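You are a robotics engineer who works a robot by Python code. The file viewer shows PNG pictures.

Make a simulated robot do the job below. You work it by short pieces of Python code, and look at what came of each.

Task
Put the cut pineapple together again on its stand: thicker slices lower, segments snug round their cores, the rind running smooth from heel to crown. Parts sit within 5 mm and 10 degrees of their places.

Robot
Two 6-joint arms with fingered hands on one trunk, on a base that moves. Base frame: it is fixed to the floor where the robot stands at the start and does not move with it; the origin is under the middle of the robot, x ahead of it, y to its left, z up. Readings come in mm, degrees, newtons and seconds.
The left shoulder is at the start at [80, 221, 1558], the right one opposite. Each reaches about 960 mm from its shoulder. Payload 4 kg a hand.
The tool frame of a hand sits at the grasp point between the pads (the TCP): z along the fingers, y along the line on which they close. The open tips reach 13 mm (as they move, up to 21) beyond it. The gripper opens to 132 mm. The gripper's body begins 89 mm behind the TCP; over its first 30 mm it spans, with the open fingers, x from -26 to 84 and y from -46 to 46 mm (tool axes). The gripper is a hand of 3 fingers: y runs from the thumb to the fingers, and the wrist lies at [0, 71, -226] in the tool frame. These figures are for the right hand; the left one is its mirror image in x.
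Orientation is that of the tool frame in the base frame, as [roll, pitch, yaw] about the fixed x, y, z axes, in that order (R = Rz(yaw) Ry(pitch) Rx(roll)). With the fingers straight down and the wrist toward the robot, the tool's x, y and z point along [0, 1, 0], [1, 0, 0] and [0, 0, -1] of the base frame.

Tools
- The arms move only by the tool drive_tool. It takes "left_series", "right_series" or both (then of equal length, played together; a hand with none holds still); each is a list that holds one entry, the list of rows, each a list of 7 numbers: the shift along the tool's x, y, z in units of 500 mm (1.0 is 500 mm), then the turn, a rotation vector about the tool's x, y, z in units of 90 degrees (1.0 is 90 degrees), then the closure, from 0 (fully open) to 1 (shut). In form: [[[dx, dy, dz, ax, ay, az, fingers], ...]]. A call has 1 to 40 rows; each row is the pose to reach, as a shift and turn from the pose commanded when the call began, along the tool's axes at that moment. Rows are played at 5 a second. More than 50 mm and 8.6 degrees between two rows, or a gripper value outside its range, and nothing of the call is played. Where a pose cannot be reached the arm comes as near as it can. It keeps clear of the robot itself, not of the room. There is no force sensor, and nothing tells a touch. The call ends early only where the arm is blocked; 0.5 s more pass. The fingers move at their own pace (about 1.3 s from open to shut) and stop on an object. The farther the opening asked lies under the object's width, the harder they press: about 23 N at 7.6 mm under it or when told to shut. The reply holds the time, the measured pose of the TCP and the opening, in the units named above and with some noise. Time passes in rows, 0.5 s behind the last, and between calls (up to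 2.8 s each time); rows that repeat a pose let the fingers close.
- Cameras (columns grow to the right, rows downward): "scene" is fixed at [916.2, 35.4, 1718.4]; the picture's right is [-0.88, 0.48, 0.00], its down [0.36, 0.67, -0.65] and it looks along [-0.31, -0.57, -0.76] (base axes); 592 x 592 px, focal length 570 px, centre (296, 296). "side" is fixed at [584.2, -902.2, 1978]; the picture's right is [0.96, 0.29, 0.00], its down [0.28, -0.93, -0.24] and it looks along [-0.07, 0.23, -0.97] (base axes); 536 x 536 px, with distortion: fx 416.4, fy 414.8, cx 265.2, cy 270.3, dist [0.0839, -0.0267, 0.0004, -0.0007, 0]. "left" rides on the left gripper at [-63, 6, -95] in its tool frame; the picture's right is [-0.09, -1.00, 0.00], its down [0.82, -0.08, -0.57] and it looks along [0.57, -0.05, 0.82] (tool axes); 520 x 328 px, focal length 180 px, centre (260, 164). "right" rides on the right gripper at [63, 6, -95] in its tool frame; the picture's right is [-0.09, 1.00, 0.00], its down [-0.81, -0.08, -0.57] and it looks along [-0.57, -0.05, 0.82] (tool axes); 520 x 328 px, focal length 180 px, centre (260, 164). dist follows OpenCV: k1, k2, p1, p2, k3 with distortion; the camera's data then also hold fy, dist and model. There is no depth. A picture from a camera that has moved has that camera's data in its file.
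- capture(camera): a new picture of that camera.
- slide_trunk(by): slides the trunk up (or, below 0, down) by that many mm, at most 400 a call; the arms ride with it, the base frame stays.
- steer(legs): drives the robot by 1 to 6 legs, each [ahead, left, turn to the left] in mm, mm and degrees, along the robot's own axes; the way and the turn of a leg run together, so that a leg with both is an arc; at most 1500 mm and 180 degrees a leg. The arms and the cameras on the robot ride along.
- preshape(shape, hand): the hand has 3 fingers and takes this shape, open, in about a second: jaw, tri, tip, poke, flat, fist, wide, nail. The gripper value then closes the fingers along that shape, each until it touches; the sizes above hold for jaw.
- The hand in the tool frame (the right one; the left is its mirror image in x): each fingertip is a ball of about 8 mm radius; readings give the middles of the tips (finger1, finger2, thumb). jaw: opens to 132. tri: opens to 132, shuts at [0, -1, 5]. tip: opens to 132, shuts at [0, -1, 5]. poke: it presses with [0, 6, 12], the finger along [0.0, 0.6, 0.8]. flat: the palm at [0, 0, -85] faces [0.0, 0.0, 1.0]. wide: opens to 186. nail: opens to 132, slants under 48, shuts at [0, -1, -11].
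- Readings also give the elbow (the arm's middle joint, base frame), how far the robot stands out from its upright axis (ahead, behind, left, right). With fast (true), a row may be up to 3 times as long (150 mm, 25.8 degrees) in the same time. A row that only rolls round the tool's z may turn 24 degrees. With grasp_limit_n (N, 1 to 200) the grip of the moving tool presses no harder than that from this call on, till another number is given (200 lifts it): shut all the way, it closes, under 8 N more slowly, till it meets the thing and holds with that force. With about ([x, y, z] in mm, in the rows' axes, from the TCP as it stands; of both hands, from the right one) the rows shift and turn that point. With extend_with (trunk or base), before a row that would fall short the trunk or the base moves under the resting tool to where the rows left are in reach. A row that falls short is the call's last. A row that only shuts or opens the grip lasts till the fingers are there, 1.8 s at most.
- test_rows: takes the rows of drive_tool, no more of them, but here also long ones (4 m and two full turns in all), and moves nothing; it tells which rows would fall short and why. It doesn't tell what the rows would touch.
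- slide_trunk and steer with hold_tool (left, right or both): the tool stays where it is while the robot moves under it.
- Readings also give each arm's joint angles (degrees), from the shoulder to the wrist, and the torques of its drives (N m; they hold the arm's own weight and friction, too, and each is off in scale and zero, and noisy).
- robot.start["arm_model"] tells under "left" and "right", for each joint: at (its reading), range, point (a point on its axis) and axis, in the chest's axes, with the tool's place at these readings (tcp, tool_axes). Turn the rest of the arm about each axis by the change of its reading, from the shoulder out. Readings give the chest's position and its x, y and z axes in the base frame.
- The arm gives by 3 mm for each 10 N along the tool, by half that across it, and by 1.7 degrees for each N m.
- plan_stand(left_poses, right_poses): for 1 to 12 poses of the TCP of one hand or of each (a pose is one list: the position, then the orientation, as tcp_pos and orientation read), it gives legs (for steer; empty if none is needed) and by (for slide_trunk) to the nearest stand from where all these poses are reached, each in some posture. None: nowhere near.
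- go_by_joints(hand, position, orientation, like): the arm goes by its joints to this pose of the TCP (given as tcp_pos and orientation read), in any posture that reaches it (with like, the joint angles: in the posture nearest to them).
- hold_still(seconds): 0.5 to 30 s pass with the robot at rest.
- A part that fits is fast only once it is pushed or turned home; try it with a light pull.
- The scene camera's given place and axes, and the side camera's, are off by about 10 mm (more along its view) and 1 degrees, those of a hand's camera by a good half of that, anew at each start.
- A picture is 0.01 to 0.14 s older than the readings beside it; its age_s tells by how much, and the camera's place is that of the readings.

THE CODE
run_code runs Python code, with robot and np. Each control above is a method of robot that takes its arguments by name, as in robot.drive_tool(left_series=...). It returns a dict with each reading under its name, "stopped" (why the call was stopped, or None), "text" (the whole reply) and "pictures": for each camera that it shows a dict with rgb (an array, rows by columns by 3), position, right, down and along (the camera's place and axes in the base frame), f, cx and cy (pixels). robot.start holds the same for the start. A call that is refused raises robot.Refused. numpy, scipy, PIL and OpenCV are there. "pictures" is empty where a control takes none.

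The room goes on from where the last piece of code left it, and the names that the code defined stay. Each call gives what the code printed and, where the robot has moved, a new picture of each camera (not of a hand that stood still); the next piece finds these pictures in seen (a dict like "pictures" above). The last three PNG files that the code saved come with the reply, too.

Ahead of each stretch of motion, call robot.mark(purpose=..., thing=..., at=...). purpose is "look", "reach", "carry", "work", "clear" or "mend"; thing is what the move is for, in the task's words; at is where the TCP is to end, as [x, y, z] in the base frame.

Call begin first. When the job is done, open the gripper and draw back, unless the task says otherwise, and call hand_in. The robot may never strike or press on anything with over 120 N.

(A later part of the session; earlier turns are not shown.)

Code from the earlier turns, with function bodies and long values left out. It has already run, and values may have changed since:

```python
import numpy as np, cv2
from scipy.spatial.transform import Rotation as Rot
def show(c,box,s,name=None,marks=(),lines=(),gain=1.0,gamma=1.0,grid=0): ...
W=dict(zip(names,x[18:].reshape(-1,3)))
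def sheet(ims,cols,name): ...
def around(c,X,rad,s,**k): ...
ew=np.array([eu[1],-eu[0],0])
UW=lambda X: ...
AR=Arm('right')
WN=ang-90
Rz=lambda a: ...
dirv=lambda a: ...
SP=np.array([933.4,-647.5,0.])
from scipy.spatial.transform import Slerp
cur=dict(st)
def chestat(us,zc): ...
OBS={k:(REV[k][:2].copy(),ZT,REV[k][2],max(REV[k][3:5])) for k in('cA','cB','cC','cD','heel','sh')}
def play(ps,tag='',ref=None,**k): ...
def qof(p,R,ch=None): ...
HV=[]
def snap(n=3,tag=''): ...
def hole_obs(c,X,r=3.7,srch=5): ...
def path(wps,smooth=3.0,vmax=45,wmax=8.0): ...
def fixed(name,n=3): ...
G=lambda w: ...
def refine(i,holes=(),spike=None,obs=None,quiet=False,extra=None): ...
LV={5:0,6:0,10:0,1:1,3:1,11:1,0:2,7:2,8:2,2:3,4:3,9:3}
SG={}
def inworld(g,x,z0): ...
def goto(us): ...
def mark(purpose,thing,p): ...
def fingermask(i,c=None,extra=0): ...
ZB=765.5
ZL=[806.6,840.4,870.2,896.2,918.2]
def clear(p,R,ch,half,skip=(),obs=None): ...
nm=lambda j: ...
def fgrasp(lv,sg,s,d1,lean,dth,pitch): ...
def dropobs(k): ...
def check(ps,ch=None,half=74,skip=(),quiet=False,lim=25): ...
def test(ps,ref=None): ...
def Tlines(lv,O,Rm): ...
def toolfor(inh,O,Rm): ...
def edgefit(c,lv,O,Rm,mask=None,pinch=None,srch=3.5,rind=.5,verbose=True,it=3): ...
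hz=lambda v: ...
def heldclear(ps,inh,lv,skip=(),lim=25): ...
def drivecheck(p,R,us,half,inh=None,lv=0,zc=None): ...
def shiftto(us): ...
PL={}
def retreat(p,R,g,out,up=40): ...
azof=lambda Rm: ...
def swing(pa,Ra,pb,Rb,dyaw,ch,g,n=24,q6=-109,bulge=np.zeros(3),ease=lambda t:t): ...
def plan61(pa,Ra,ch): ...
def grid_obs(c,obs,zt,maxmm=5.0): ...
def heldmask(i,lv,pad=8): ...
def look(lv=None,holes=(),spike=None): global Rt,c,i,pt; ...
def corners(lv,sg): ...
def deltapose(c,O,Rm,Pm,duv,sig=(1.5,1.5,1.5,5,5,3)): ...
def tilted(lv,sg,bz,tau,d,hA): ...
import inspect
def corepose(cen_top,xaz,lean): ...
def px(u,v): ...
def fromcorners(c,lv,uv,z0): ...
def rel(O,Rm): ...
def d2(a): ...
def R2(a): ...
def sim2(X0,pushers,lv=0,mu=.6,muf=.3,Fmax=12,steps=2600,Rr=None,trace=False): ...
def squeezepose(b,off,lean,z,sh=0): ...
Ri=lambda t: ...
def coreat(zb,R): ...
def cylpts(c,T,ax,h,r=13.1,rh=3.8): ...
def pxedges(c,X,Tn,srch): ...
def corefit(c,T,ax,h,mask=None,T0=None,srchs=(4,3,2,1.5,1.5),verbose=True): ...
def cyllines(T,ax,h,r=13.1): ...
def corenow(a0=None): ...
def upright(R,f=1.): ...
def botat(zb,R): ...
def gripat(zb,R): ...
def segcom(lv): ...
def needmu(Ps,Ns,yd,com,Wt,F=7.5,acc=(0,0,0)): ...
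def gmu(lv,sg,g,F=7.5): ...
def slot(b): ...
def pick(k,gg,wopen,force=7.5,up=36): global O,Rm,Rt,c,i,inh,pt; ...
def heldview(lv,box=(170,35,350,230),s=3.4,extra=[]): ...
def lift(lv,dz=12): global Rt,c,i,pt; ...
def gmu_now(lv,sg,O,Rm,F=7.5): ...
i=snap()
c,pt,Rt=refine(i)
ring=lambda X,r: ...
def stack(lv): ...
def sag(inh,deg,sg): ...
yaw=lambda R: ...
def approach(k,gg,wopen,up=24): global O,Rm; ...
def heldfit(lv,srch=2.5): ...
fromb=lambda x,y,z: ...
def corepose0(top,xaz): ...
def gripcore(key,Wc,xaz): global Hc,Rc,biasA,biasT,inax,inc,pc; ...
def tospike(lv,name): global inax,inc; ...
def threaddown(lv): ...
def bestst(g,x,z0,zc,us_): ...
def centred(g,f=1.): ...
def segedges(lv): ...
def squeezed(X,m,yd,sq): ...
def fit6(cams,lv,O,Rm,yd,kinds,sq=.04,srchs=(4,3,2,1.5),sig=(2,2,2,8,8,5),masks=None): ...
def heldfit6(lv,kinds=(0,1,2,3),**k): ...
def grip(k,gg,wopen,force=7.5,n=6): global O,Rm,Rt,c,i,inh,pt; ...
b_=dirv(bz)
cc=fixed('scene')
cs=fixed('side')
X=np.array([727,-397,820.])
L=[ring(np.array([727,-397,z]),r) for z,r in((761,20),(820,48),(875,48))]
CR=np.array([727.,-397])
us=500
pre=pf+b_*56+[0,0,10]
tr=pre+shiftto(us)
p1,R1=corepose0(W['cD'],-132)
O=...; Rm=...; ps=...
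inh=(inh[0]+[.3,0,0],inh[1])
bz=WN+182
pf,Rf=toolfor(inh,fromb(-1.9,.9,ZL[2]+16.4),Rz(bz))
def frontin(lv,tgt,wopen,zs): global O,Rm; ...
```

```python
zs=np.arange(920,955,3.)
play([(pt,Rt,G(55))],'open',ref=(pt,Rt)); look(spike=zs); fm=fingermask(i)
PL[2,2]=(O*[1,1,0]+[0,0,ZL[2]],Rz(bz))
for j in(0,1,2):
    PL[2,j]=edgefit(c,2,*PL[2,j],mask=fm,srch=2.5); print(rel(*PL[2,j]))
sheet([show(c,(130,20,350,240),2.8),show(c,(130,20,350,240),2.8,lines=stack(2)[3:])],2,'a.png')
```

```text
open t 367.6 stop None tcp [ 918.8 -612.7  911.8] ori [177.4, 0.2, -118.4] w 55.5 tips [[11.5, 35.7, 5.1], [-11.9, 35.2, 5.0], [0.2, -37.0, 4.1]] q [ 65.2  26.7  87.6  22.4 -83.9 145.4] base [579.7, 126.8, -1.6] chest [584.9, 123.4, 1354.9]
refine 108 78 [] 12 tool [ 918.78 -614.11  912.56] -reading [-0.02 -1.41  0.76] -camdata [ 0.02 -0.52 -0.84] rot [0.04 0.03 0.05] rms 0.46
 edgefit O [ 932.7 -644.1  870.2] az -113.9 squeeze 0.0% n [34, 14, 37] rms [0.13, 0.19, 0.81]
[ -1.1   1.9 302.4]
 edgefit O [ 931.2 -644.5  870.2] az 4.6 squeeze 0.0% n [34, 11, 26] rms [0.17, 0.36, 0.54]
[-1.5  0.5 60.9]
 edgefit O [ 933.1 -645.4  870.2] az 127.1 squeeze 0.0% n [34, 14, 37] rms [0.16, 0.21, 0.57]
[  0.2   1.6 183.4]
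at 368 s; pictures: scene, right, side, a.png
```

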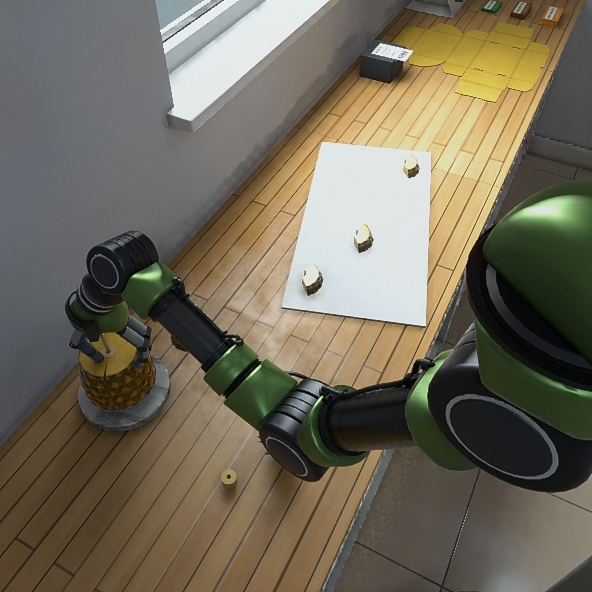

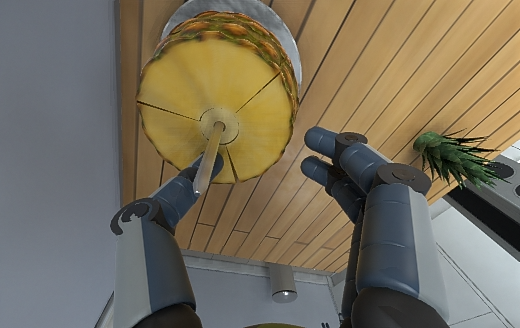

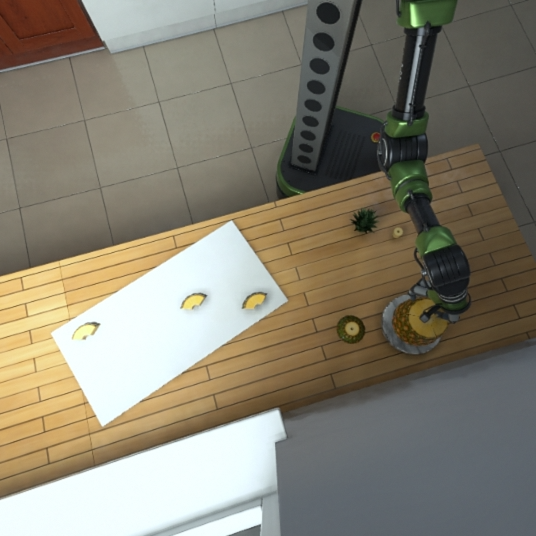

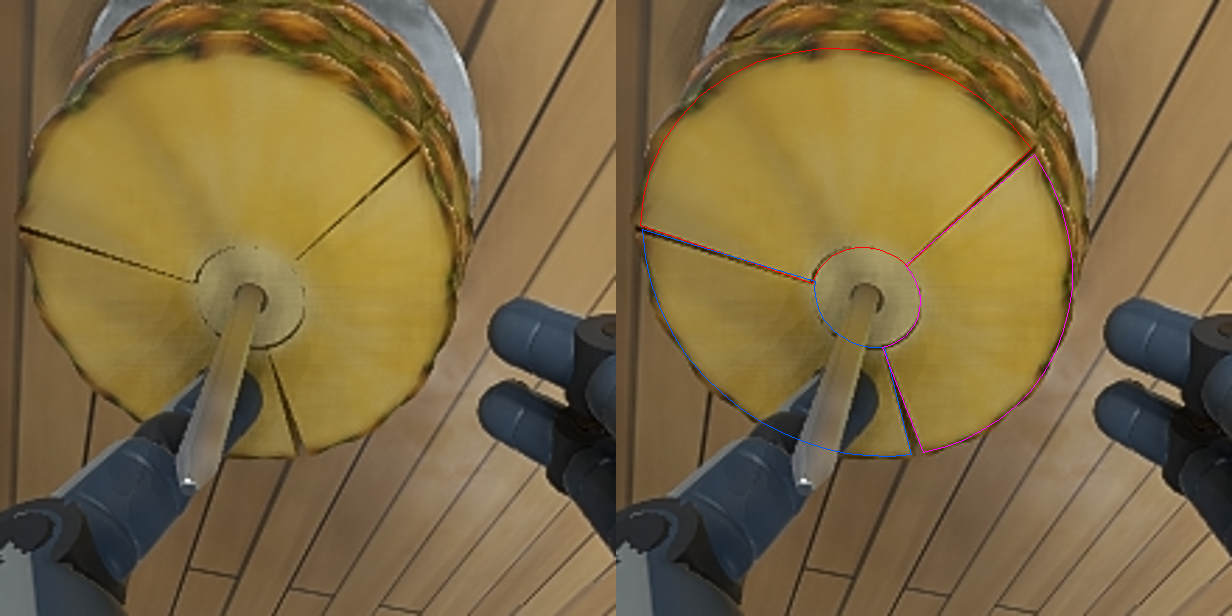

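```python
for k in('sp0','sp1','sp2','core'): dropobs(k)
OBS['ring2']=(SP[:2].copy(),ZL[2],ZL[3],56)
pc,Rc=corepose0(W['cD'],-132); hov=pc+[0,0,28]; sl_=Slerp([0,1],Rot.from_matrix([Rt,Rc])); dv=dirv(95)
wps=[(pt,Rt,G(55)),(pt+dv*14+[0,0,10],Rt,G(55),12),(pt+dv*90+[0,0,2],Ri(.4),G(55),30),(hov+[12,-12,45],Rc,G(42),36),(hov,Rc,G(42),18)]
ps=path(wps,smooth=2.5); check(ps,half=33,lim=30)
if test(ps,ref=(pt,Rt)):
    mark('reach','core of the top slice',pc)
    play(ps,'to core',ref=(pt,Rt)); look(holes=['cD'])
    uv=hole_obs(c,W['cD']); Wc=c.onz(np.array([uv]),W['cD'][2])[0]; print('core seen at',Wc,W['cD'])
    hcore=22.; show(c,(170,0,520,260),3,lines=cyllines(Wc,np.array([0,0,1.]),hcore),marks=list(pt+HV[i]['tips']@Rt.T)).save('a.png')
```

```text
n 14 margins [ 42.  50.  24. 142.  29.  11.] minJ4 87 step 6.0 qend [ 61. -16. 120.  14. -67. 158.] {'cD': '20 finger r13', 'spike': '13 thumb r0', 'ring1': '30 thumb r0', 'crown': '15 finger r13', 'ring2': '4 thumb r0'}
 test: every row is in reach | max step 34.3 mm 2.0 deg
to core t 371.7 stop None tcp [ 831.4 -387.5  806.3] ori [180.0, -0.2, -131.5] w 43.6 tips [[12.3, 28.7, 4.7], [-12.5, 30.2, 4.5], [-0.6, -30.5, 3.5]] q [ 61.6 -16.4 120.7  14.8 -67.  157.1] base [579.7, 126.9, -1.6] chest [583.0, 126.0, 1354.5]
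refine 109 69 ['cD'] 0 tool [ 831.17 -388.36  806.46] -reading [-0.23 -0.86  0.16] -camdata [ 0.56 -0.01  1.35] rot [-0.03 -0.09  0.11] rms 0.64
core seen at [ 830.5 -386.8  782.7] [ 830.6 -386.7  782.7]
at 372 s; pictures: scene, right, side, a.png
```

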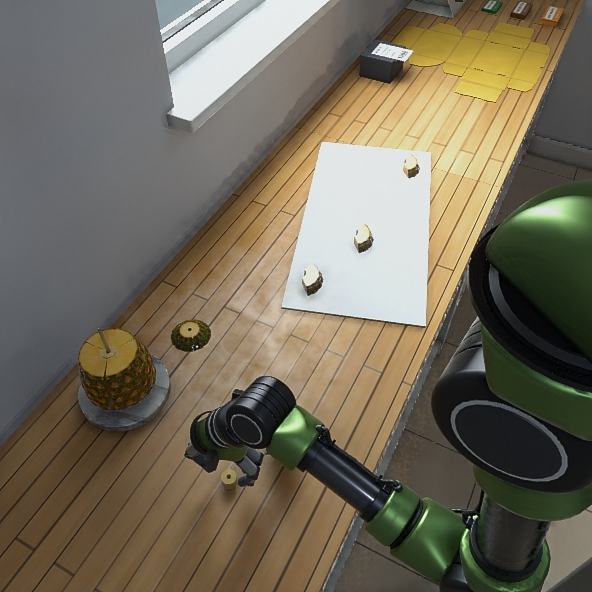

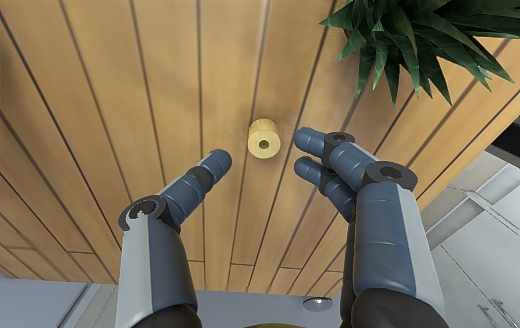

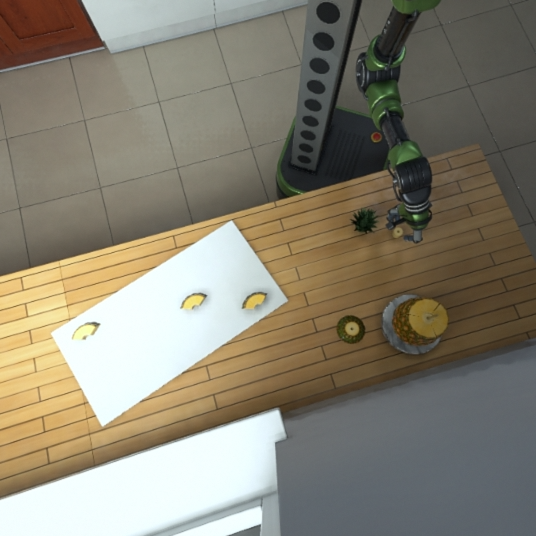

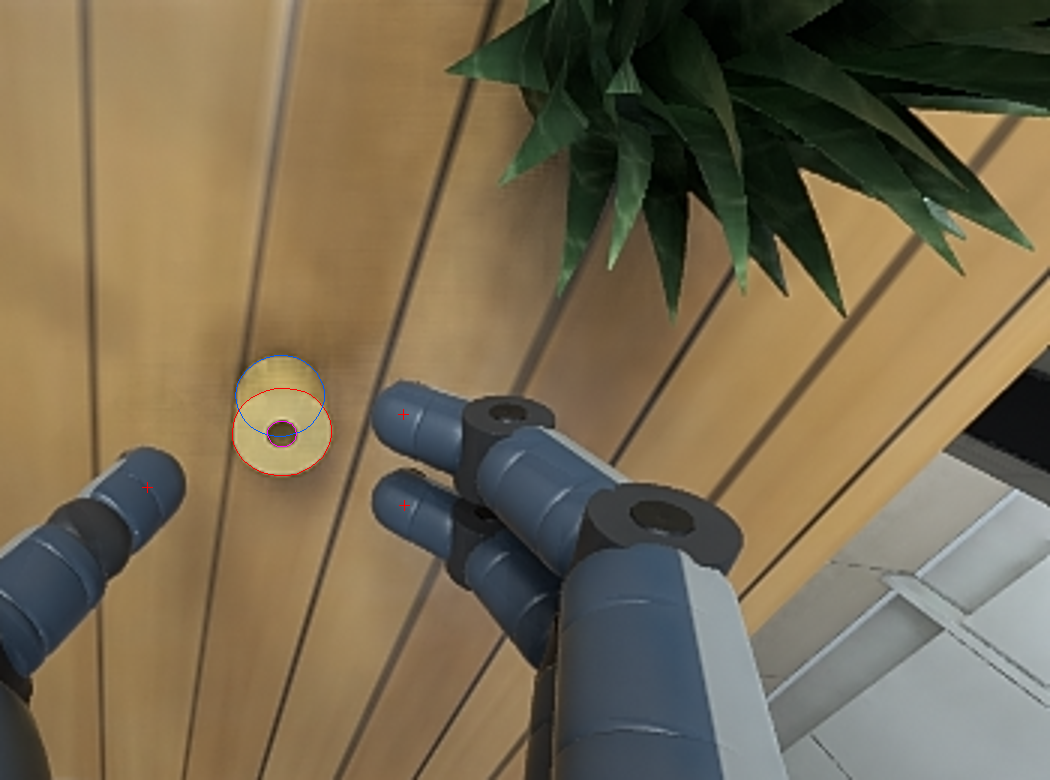

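```python
exec(inspect.getsource(gripcore).replace('G(44)','G(42)'))
im0=gripcore('cD',Wc,-132)
if cur['right_gripper_width']>12: sheet([im0,*tospike(3,'core of the top slice')],3,'a.png')
```

```text
grip t 374.7 stop None tcp [ 831.8 -386.4  777.9] ori [179.8, 0.3, -132.1] w 16.1 tips [[12.4, 17.5, 5.3], [-12.4, 17.3, 5.3], [0.5, -18.3, 4.4]] q [ 61.8 -16.7 116.2  15.5 -62.5 156.3] base [579.7, 126.8, -1.6] chest [583.0, 126.0, 1354.5]
refine 110 59 [] 0 tool [ 831.05 -387.94  778.03] -reading [-0.75 -1.54  0.13] -camdata [-0.21  0.45 -0.49] rot [ 0.02 -0.06  0.  ] rms 0.81
off [-0.7 -0.  -0.2]
[ 829.3 -385.2  782.7] [ 830.5 -386.8  782.7] tips [[-19.6, -0.2, -10.0], [-2.8, 18.0, -9.9], [15.0, -15.4, -9.1]]
 corefit top [ 828.4 -386.2  784.4] axis deg [-0.7  0. ] n [30, 12, 9, 2, 0] rms px 0.29
 n 17 margins [ 43.  50.  27. 149.  24.  10.] minJ4 87 step 6.0 qend [ 64.  34.  87.  15. -84. 160.] {'table': '7 thumb r0', 'spike': '16 finger r16', 'crown': '10 finger r0'}
 test: every row is in reach | max step 38.9 mm 0.0 deg
carry t 379.3 stop None tcp [ 933.6 -647.5  986.2] ori [179.8, 0.4, -132.1] w 16.0 tips [[12.1, 15.6, 5.0], [-12.4, 17.3, 5.3], [0.7, -16.0, 4.3]] q [ 64.4  33.8  88.3  15.4 -84.9 160. ] base [579.7, 126.8, -1.6] chest [584.7, 123.8, 1354.5]
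refine 111 78 [] 11 tool [ 933.51 -648.3   986.43] -reading [-0.09 -0.8   0.23] -camdata [ 0.72 -0.33 -0.11] rot [ 0.05 -0.    0.  ] rms 2.04
off [0.1 0.6 0.6]
 core top [ -0.    0.4 991.3] bottom [  0.2   0.2 969.3] axis deg [-0.6  0.4] moved in hand [ 0.2 -0.  -0.2]
at 379 s; pictures: scene, right, side, a.png
```

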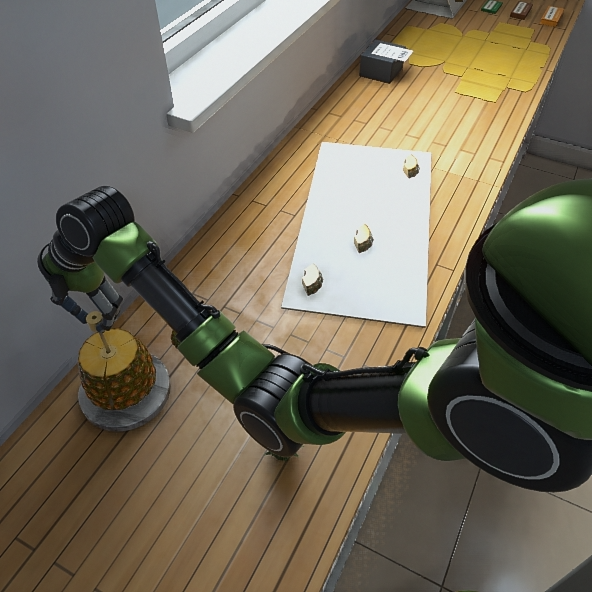

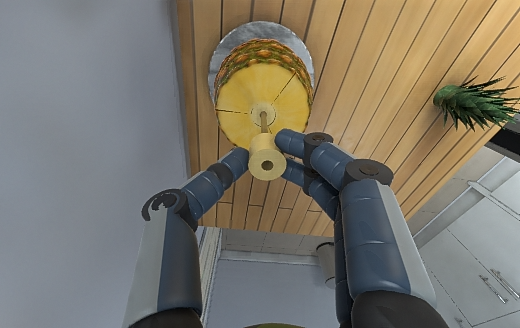

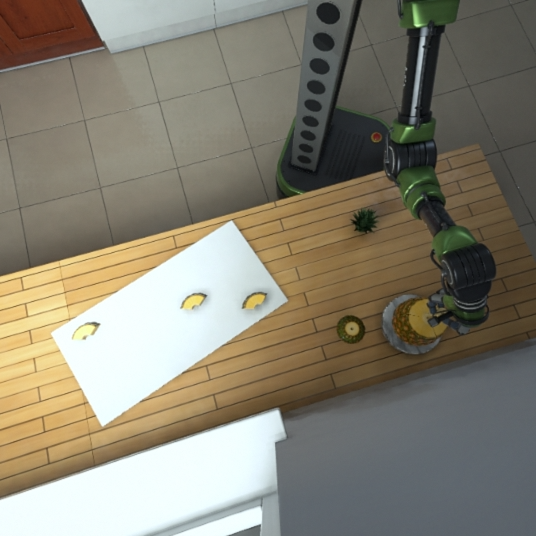

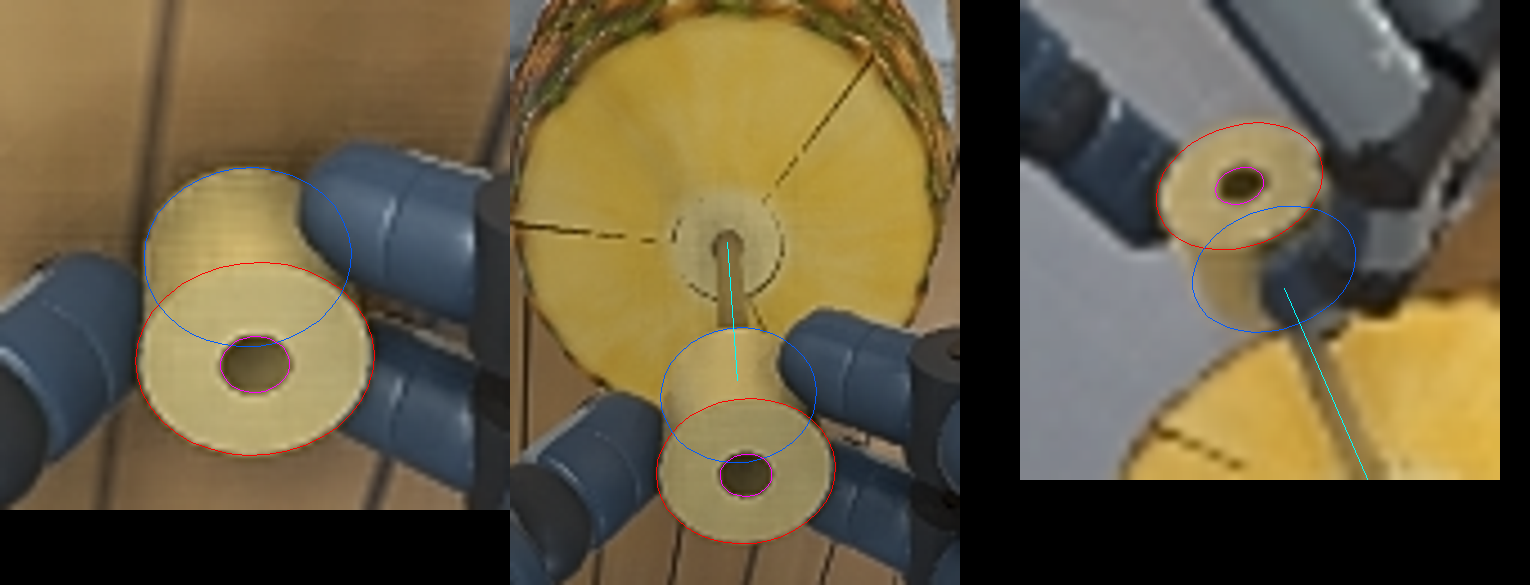

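```python
threaddown(3)
OBS['core']=(SP[:2].copy(),ZL[3],ZL[4],13.2)
for s in(19.5,21):
  for d1 in(14,20,26):
    for dth,pitch,lean in((11,11,0),(11.5,12,0),(11,10,3),(11.5,13,0)):
        g=fgrasp(3,-1,s,d1,lean,dth,pitch); m,dep=gmu(3,-1,g); print(s,d1,dth,pitch,lean,'mu %.2f'%m,[float(d) for d in dep],'w %.1f'%g[2],bestst(g,slot(300),ZL[3],1355,range(20,200,15)))
```

```text
n 13 margins [ 43.  90.  60. 148.  31.  12.] minJ4 81 step 2.0 qend [ 64.  30.  81.  16. -75. 157.] {'spike': '8 finger r5', 'ring2': '5 thumb r12'}
slide t 382.1 stop None tcp [ 933.  -647.6  912.7] ori [179.8, 0.4, -132.1] w 16.0 tips [[12.1, 15.6, 5.0], [-12.4, 17.3, 5.3], [0.7, -16.0, 4.3]] q [ 64.5  29.7  82.3  15.9 -75.2 157.2] base [579.7, 126.8, -1.6] chest [584.6, 123.9, 1354.5]
refine 112 61 [] 7 tool [ 933.24 -647.98  913.9 ] -reading [ 0.24 -0.38  1.2 ] -camdata [-1.02 -0.59  0.83] rot [ 0.   -0.1   0.01] rms 2.92
off [-0.   0.6  0. ] top [ -0.3   0.7 918.7] 918.2
19.5 14 11 11 0 mu 0.54 [3.5, 5.5, 11.0] w 32.9 (np.float64(9.4), 95)
19.5 14 11.5 12 0 mu 0.53 [3.1, 5.2, 11.5] w 32.9 (np.float64(9.9), 95)
19.5 14 11 10 3 mu 0.56 [3.8, 6.8, 11.0] w 33.2 (np.float64(11.3), 80)
19.5 14 11.5 13 0 mu 0.51 [2.2, 4.5, 11.5] w 32.7 (np.float64(9.7), 95)
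19.5 20 11 11 0 mu 0.53 [3.9, 5.9, 11.0] w 30.8 (np.float64(11.2), 95)
19.5 20 11.5 12 0 mu 0.52 [3.5, 5.7, 11.5] w 30.8 (np.float64(11.2), 95)
19.5 20 11 10 3 mu 0.54 [4.2, 7.1, 11.0] w 31.0 (np.float64(12.6), 80)
19.5 20 11.5 13 0 mu 0.50 [2.7, 5.0, 11.5] w 30.6 (np.float64(11.1), 95)
19.5 26 11 11 0 mu 0.53 [4.3, 6.3, 11.0] w 28.7 (np.float64(13.1), 80)
19.5 26 11.5 12 0 mu 0.51 [3.9, 6.1, 11.5] w 28.8 (np.float64(13.8), 80)
19.5 26 11 10 3 mu 0.53 [4.5, 7.5, 11.0] w 29.0 (np.float64(16.3), 65)
19.5 26 11.5 13 0 mu 0.52 [3.1, 5.5, 11.5] w 28.6 (np.float64(14.6), 80)
21 14 11 11 0 mu 0.58 [3.6, 5.8, 11.0] w 31.8 (np.float64(9.6), 95)
21 14 11.5 12 0 mu 0.56 [3.2, 5.5, 11.5] w 31.9 (np.float64(9.5), 95)
21 14 11 10 3 mu 0.60 [3.9, 7.0, 11.0] w 32.2 (np.float64(10.9), 80)
21 14 11.5 13 0 mu 0.54 [2.3, 4.9, 11.5] w 31.7 (np.float64(9.3), 95)
21 20 11 11 0 mu 0.56 [4.0, 6.2, 11.0] w 29.6 (np.float64(10.9), 95)
21 20 11.5 12 0 mu 0.54 [3.7, 6.0, 11.5] w 29.6 (np.float64(11.0), 80)
21 20 11 10 3 mu 0.57 [4.3, 7.4, 11.0] w 29.9 (np.float64(12.9), 65)
21 20 11.5 13 0 mu 0.53 [2.8, 5.4, 11.5] w 29.4 (np.float64(12.3), 80)
21 26 11 11 0 mu 0.55 [4.5, 6.6, 11.0] w 27.5 (np.float64(14.1), 80)
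21 26 11.5 12 0 mu 0.54 [4.1, 6.4, 11.5] w 27.5 (np.float64(14.6), 80)
21 26 11 10 3 mu 0.56 [4.7, 7.8, 11.0] w 27.8 (np.float64(16.0), 65)
21 26 11.5 13 0 mu 0.53 [3.3, 5.8, 11.5] w 27.3 (np.float64(14.6), 80)
at 382 s; pictures: scene, right, side, a.png
```

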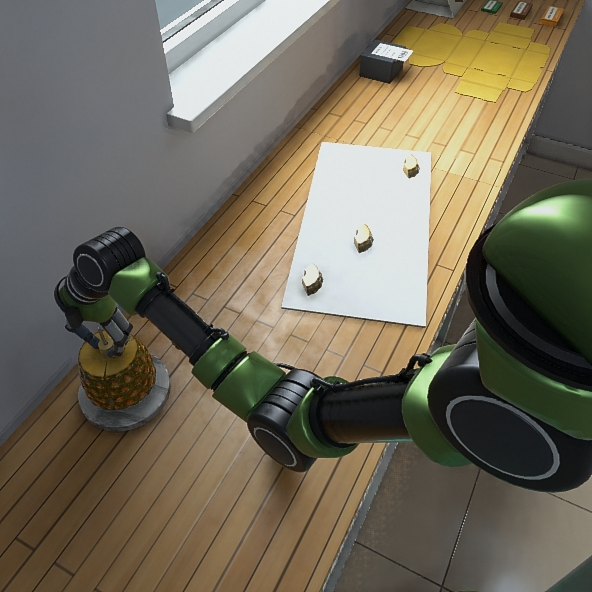

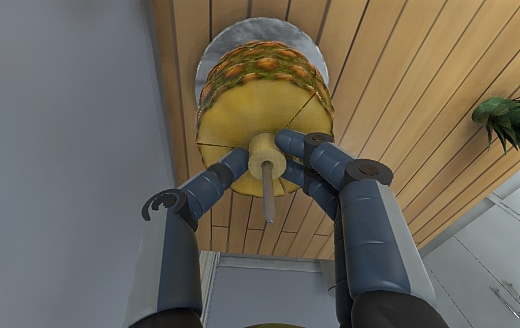

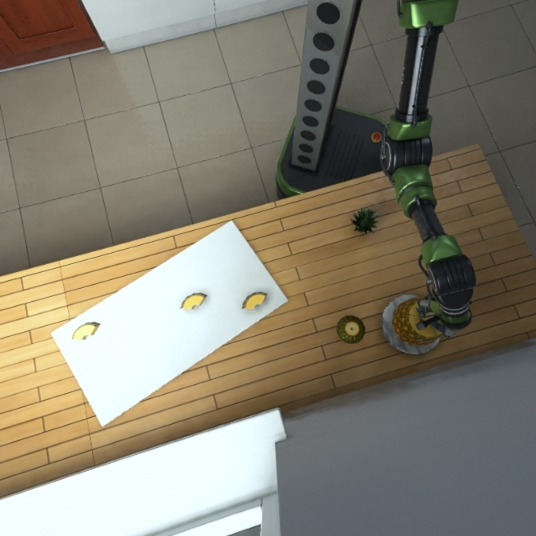

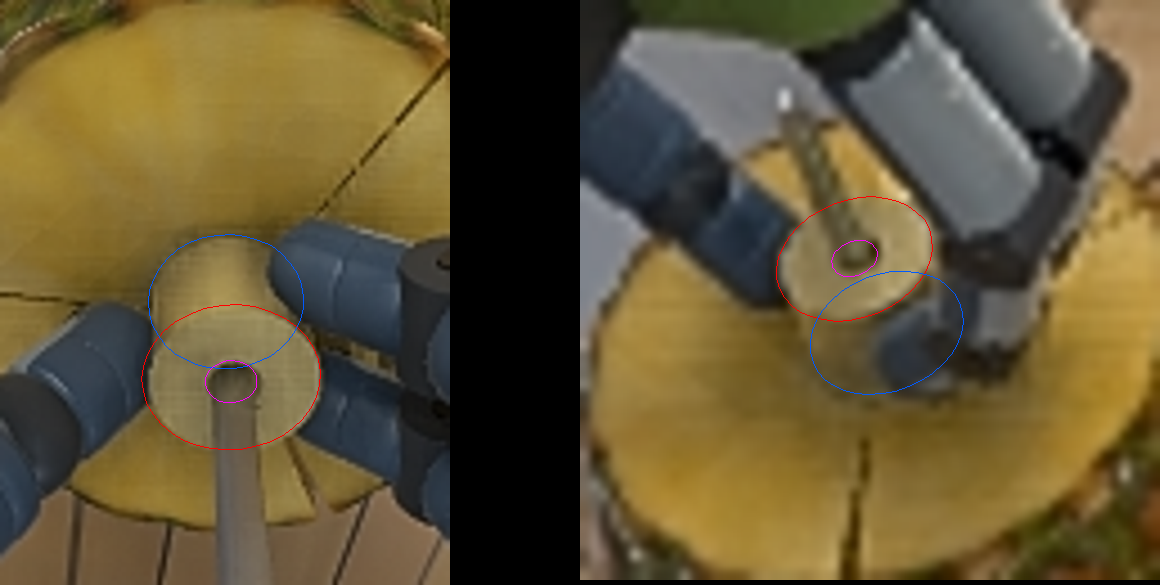

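```python
g3=centred(fgrasp(3,-1,20.5,20,0,11.3,12),.8); print(g3[2]); pg,Rg=inworld(g3,SG[4],ZB); print(pg,yaw(Rg),UW(pg))
for us in(0,40,70,90): print(us,qof(pg,Rg,chestat(us,1355)).round(0),AR.margin(qof(pg+[0,0,60],Rg,chestat(us,1355))).round(0),AR.margin(qof(*inworld(g3,slot(300),ZL[3]),chestat(us,1355))).round(0) if qof(*inworld(g3,slot(300),ZL[3]),chestat(us,1355)) is not None else None)
us=80; xd=hz(Rt[:,0]); sl_=Slerp([0,1],Rot.from_matrix([Rt,Rg])); tr=pg+[0,0,100]+shiftto(us)+ew*30; print(tr,UW(tr))
wps=[(pt,Rt,G(48)),(pt+xd*20+[0,0,10],Rt,G(48),12),(pt+xd*65+[0,0,10],Ri(.1),G(48),25),(tr,Rg,G(48),45)]
ps=[(pt,Rt,G(48))]+path(wps,smooth=2.5); check(ps,half=33,lim=35); drivecheck(tr,Rg,us,34)
```

```text
35.40000000000276
[ 319.9 -761.   785.9] -123.62834812374521 [-156.5  238.9]
0 [ 82.  -0. 103.  21. -84. 133.] [ 25.  67.  36. 144.  22.  36.] None
40 [ 87.   2. 100.  22. -86. 128.] [ 20.  70.  39. 142.  20.  40.] None
70 [ 91.   5.  97.  23. -86. 124.] [ 16.  73.  42. 141.  20.  44.] [ 76.  63.  23. 137.  20.  98.]
90 [ 93.   7.  95.  24. -87. 122.] [ 14.  74.  44. 140.  19.  46.] [ 75.  67.  32. 137.  16.  97.]
[ 679.2 -552.2  885.9] [258.3 264.9]
 n 13 margins [ 20.  79.  43. 141.  15.  15.] minJ4 77 step 6.0 qend [  87.   13.  104.   23. -100.  132.] {'spike': '20 finger r2', 'ring1': '31 thumb r0', 'ring2': '5 thumb r0', 'core': '9 finger r2'}
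  drive {}
at 382 s; pictures: none, as the robot has not moved
```

```python
us=85; tr=pg+[0,0,100]+shiftto(us)+ew*30; wps[-1]=(tr,Rg,G(48),45); ps=[(pt,Rt,G(48))]+path(wps,smooth=2.5)
if test(ps,ref=(pt,Rt)):
    mark('reach','pineapple segment (top slice, first)',pg)
    play(ps,'away',ref=(pt,Rt)); goto(us); look()
    im=approach(4,g3,48,up=22)
    cc=fixed('scene'); L=cyllines(SP+[0,0,ZL[4]],np.array([0,0,1.]),hcore)
    sheet([im,around(cc,SP+[0,0,870],48,6,gain=1.5,lines=L)],2,'a.png')
```

```text
test: every row is in reach | max step 44.7 mm 2.3 deg
away t 386.6 stop None tcp [ 674.5 -554.9  884.8] ori [168.2, -0.3, -124.0] w 46.7 tips [[12.0, 31.7, 5.8], [-12.0, 31.6, 6.2], [0.1, -32.5, 6.0]] q [ 88.4  12.8 104.4  23.5 -99.4 131.4] base [579.7, 126.9, -1.6] chest [583.0, 125.0, 1355.0]
steer t 389.7 stop None tcp [ 347.7 -790.   883.7] ori [168.4, -0.2, -122.6] w 46.7 tips [[12.0, 31.7, 5.8], [-12.0, 31.6, 6.2], [0.1, -32.5, 6.0]] q [ 88.5  12.9 104.1  23.5 -99.3 131.3] base [239.1, -114.7, -0.3] chest [241.5, -113.7, 1355.2]
refine 113 98 [] 0 tool [ 348.53 -790.85  883.68] -reading [ 0.83 -0.85 -0.02] -camdata [1.12 0.47 0.24] rot [-0.    0.04  0.05] rms 1.00
 n 7 margins [ 16.  72.  43. 141.  17.  41.] minJ4 100 step 2.0 qend [ 91.   6. 100.  23. -90. 125.] {'s4': '8 thumb r6'}
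over t 391.4 stop None tcp [ 319.5 -759.5  808.2] ori [168.2, -0.1, -123.7] w 46.7 tips [[12.0, 31.7, 5.8], [-12.0, 31.6, 6.2], [0.1, -32.5, 6.0]] q [ 92.3   5.4 100.8  23.9 -90.5 124.5] base [239.1, -114.7, -0.2] chest [242.7, -112.5, 1354.5]
refine 114 45 [] 0 tool [ 319.73 -759.62  808.48] -reading [ 0.23 -0.12  0.28] -camdata [-0.19 -0.35 -0.14] rot [ 0.09 -0.04 -0.06] rms 1.06
 off [-0.1  1.3  0.5]
 edgefit O [ 327.7 -790.5  765.5] az 135.7 squeeze 0.0% n [24, 14, 37] rms [0.19, 0.48, 0.61]
 was [ 327.  -792.1  134.4]
at 391 s; pictures: scene, right, left, side, a.png
```

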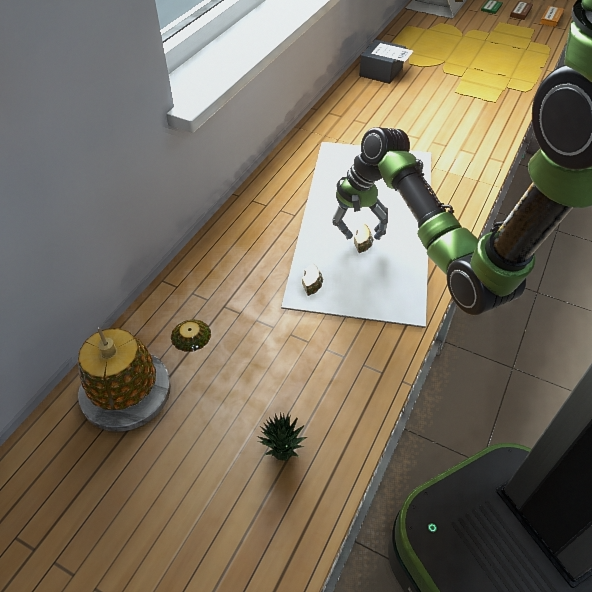

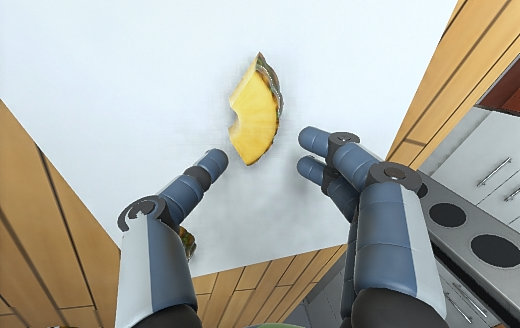

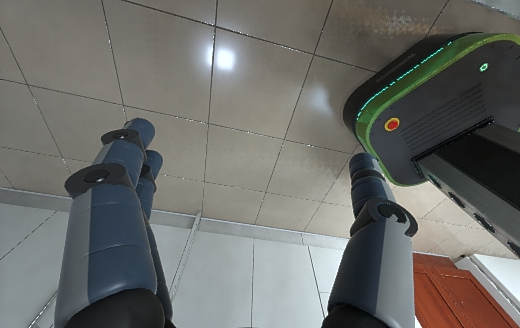

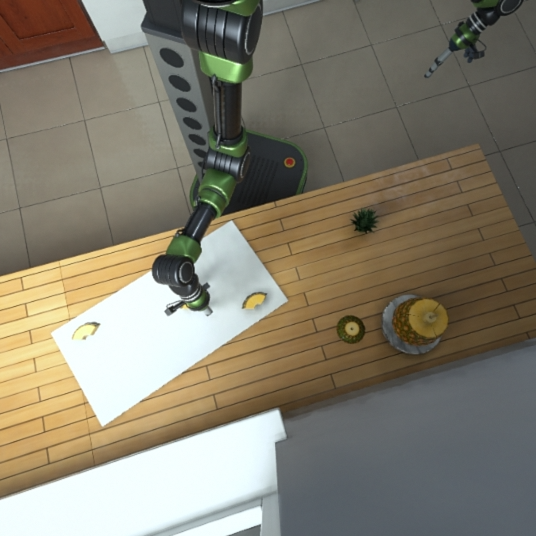

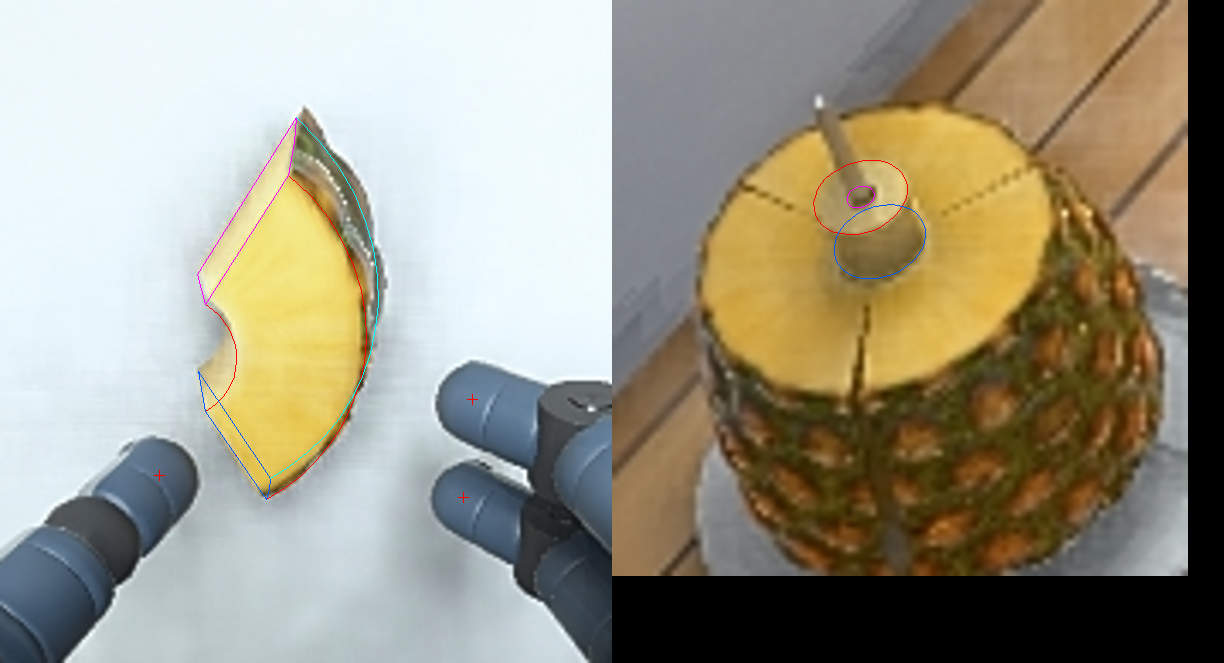

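```python
def grip2(k,gg,wopen,force=7.,n=6,dz=.4):
    global c,pt,Rt,O,Rm,inh,i
    lv=LV[k]; pg,Rg=inworld(gg,SG[k],ZB); pg=pg+[0,0,dz]
    play(path([(pt,Rt,G(wopen)),(pg+[0,0,12],Rg,G(wopen),12),(pg,Rg,G(wopen),8)],smooth=1.5),'down',ref=(pt,Rt)); look()
    O,Rm=edgefit(c,lv,np.r_[SG[k][:2],ZB],Rz(SG[k][2]),mask=fingermask(i),srch=2.5); print(' was',SG[k]); SG[k]=np.array([O[0],O[1],azof(Rm)])
    pg=inworld(gg,SG[k],ZB)[0]+[0,0,dz]; e=Rt.T@(pg-pt); print(' to go',e); pre=[(pg,Rt,G(wopen))]*2 if max(abs(e[0]),abs(e[2]))>.9 else []; p1=pg if pre else pt
    play(pre+[(p1,Rt,1)]*n,'grip',ref=(pt,Rt),grasp_limit_n=force); i=snap(); c,pt,Rt=refine(i); print(' off',pt-pg)
    O,Rm=edgefit(c,lv,np.r_[SG[k][:2],ZB],Rz(SG[k][2]),pinch=hz(Rt[:,1]),srch=2.5)
    inh=(Rt.T@(O-pt),Rt.T@Rm); dropobs('s%d'%k); sg=1 if (Rm.T@(pt+Rt@HV[i]['tips'][2]-O))[1]>0 else -1; print(' mu',gmu_now(lv,sg,O,Rm,force))
    return heldview(lv,(190,35,340,215),4)
im1=grip2(4,g3,48); im1.save('a.png')
```

```text
down t 392.5 stop None tcp [ 319.8 -759.3  788.6] ori [167.7, 0.2, -122.3] w 46.6 tips [[12.0, 31.7, 5.8], [-12.0, 31.6, 6.2], [0.1, -33.1, 3.8]] q [ 92.1   5.6  97.2  23.9 -88.3 122.3] base [239.1, -114.7, -0.2] chest [242.7, -112.1, 1354.6]
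refine 115 27 [] 0 tool [ 319.99 -760.51  787.99] -reading [ 0.19 -1.21 -0.61] -camdata [1.38 0.75 0.24] rot [-0.05 -0.01  0.05] rms 1.05
 edgefit O [ 327.1 -790.9  765.5] az 135.3 squeeze 0.0% n [24, 14, 37] rms [0.16, 0.28, 0.54]
 was [ 327.7 -790.5  135.7]
 to go [-0.3  0.4  1.8]
grip t 394.8 stop None tcp [ 319.7 -759.5  784. ] ori [167.7, 0.2, -122.4] w 29.3 tips [[12.6, 23.0, 3.9], [-11.8, 12.0, 3.6], [0.1, -24.2, 2.8]] q [ 92.2   5.4  96.9  24.  -87.9 122. ] base [239.1, -114.7, -0.2] chest [242.8, -112.3, 1354.5]
refine 116 22 [] 0 tool [ 319.61 -760.04  784.78] -reading [-0.09 -0.54  0.78] -camdata [-0.11 -0.51 -0.8 ] rot [ 0.06 -0.03 -0.04] rms 1.01
 off [ 0.1 -0.2 -1.5]
 edgefit O [ 328.1 -792.7  765.5] az 136.7 squeeze 1.2% n [24, 14, 37] rms [0.11, 0.3, 0.56]
 mu ((0.5859375, [np.float64(4.6), np.float64(6.6), np.float64(10.7)]), array([[ 49.1,  -1.2,  20.3],
       [ 43.1, -27.2,  18.3],
       [  5.9, -22.2,  11.4]]))
at 395 s; pictures: scene, right, side, a.png
```

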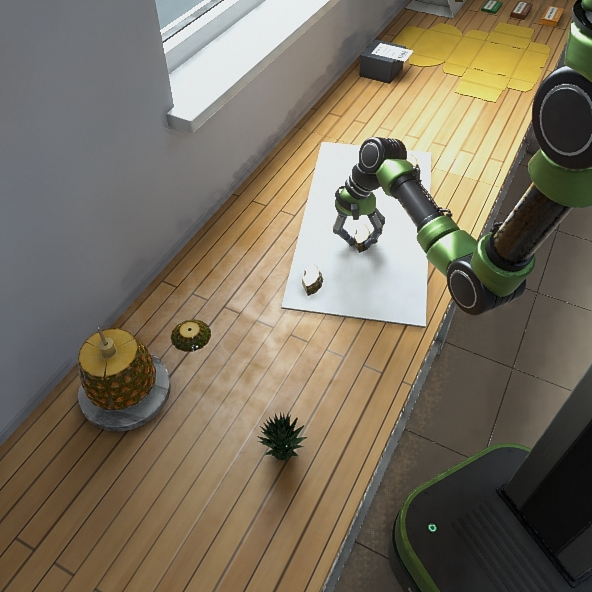

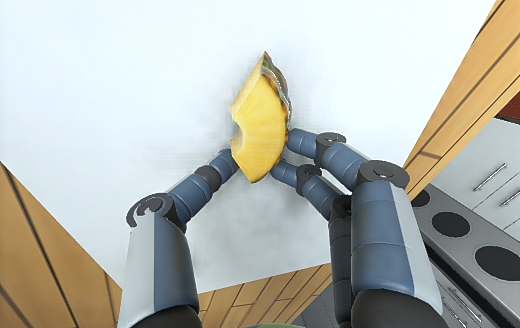

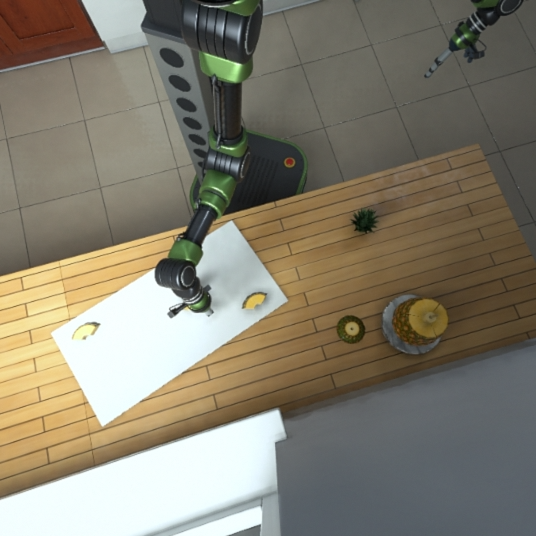

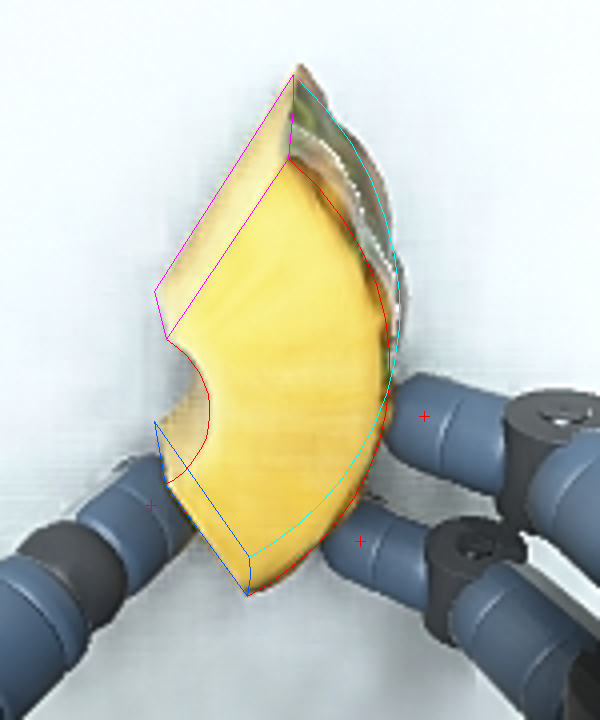

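```python
bz=WN+300; b_=dirv(bz); pf,Rf=toolfor(inh,SP+[0,0,ZL[3]],Rz(bz)); mark('carry','pineapple segment (top slice, first)',pf)
cA_=c; play(path([(pt,Rt,1),(pt+[0,0,10],Rt,1,4)],smooth=1.5),'lift',ref=(pt,Rt)); look(lv=3)
im2=heldview(3,(190,35,340,215),4); new=heldfit6(3,(0,1,2,3,4))
cc=fixed('scene'); sheet([im2,around(cc,pt,25,12,lines=Tlines(3,pt+Rt@inh[0],Rt@inh[1]))],2,'a.png')
```

```text
lift t 396.2 stop None tcp [ 321.2 -759.   794.1] ori [167.6, 0.2, -122.4] w 17.2 tips [[11.0, 20.2, 4.4], [-13.0, 7.6, 4.4], [0.0, -21.0, 3.4]] q [ 92.1   5.5  98.4  23.9 -89.4 122.8] base [239.1, -114.7, -0.2] chest [242.7, -112.4, 1354.5]
refine 117 27 [] 0 tool [ 320.52 -759.3   794.58] -reading [-0.68 -0.3   0.48] -camdata [ 0.94 -0.41  0.31] rot [-0.   -0.04  0.  ] rms 1.11
 fit6 [ 0.2 -0.9  0.2 -1.3 -1.3 -1.   4.9] cost 18 O [ 329.1 -793.4  776.4] az 135.7 up [-1.3  1.2]
 moved [ 0.6 -0.6 -0.4] turn [1.8 0.1 1.1]
at 396 s; pictures: scene, right, side, a.png
```

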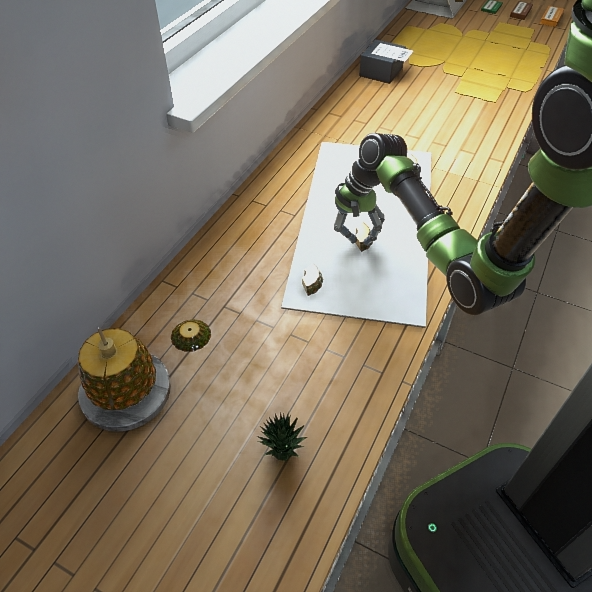

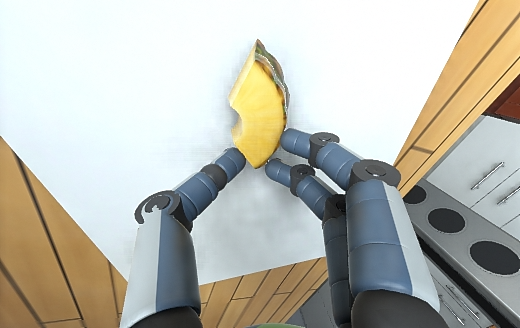

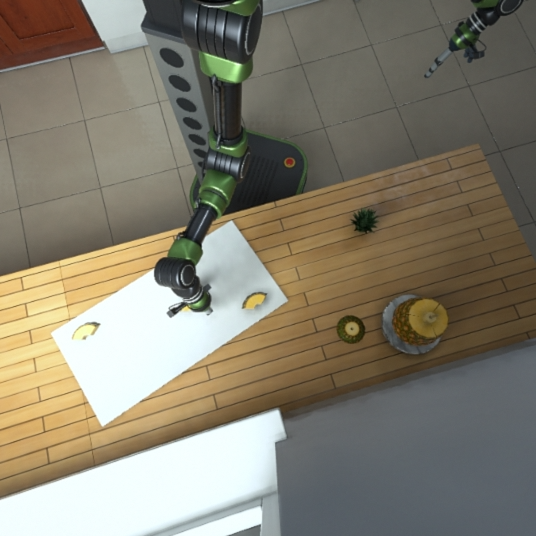

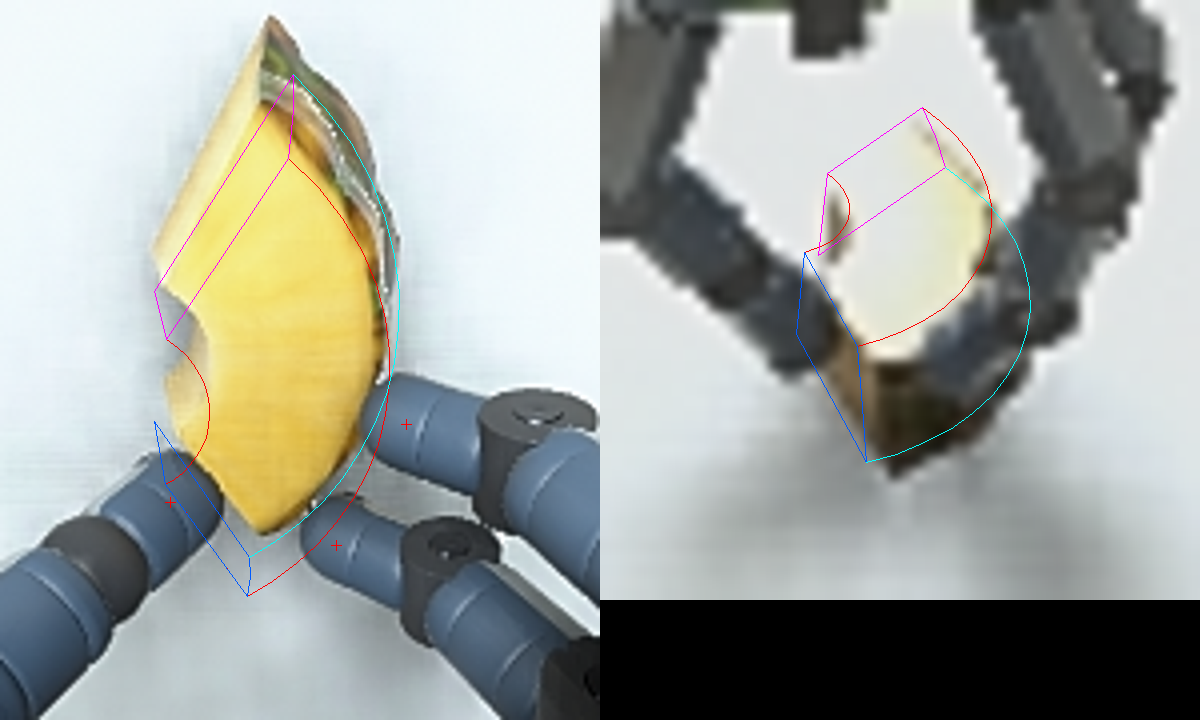

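```python
mark('mend','pineapple segment (top slice, first): grip anew',pg)
print(cur['right_gripper_width'])
play([(pt,Rt,G(48))],'open',ref=(pt,Rt)); look()
sheet([show(c,(190,15,340,215),4,grid=10,marks=list(pt+HV[i]['tips']@Rt.T))],1,'a.png')
```

```text
17.2
open t 397.4 stop None tcp [ 321.2 -758.9  793.9] ori [167.6, 0.2, -122.4] w 47.5 tips [[12.2, 32.1, 5.2], [-12.2, 32.1, 5.4], [-0.8, -32.6, 3.7]] q [ 92.1   5.5  98.4  23.9 -89.3 122.8] base [239.1, -114.7, -0.2] chest [242.7, -112.4, 1354.5]
refine 118 29 [] 0 tool [ 320.49 -759.27  794.36] -reading [-0.71 -0.37  0.46] -camdata [ 0.89 -0.42  0.36] rot [-0.02 -0.02 -0.  ] rms 1.07
at 397 s; pictures: scene, right, side, a.png
```

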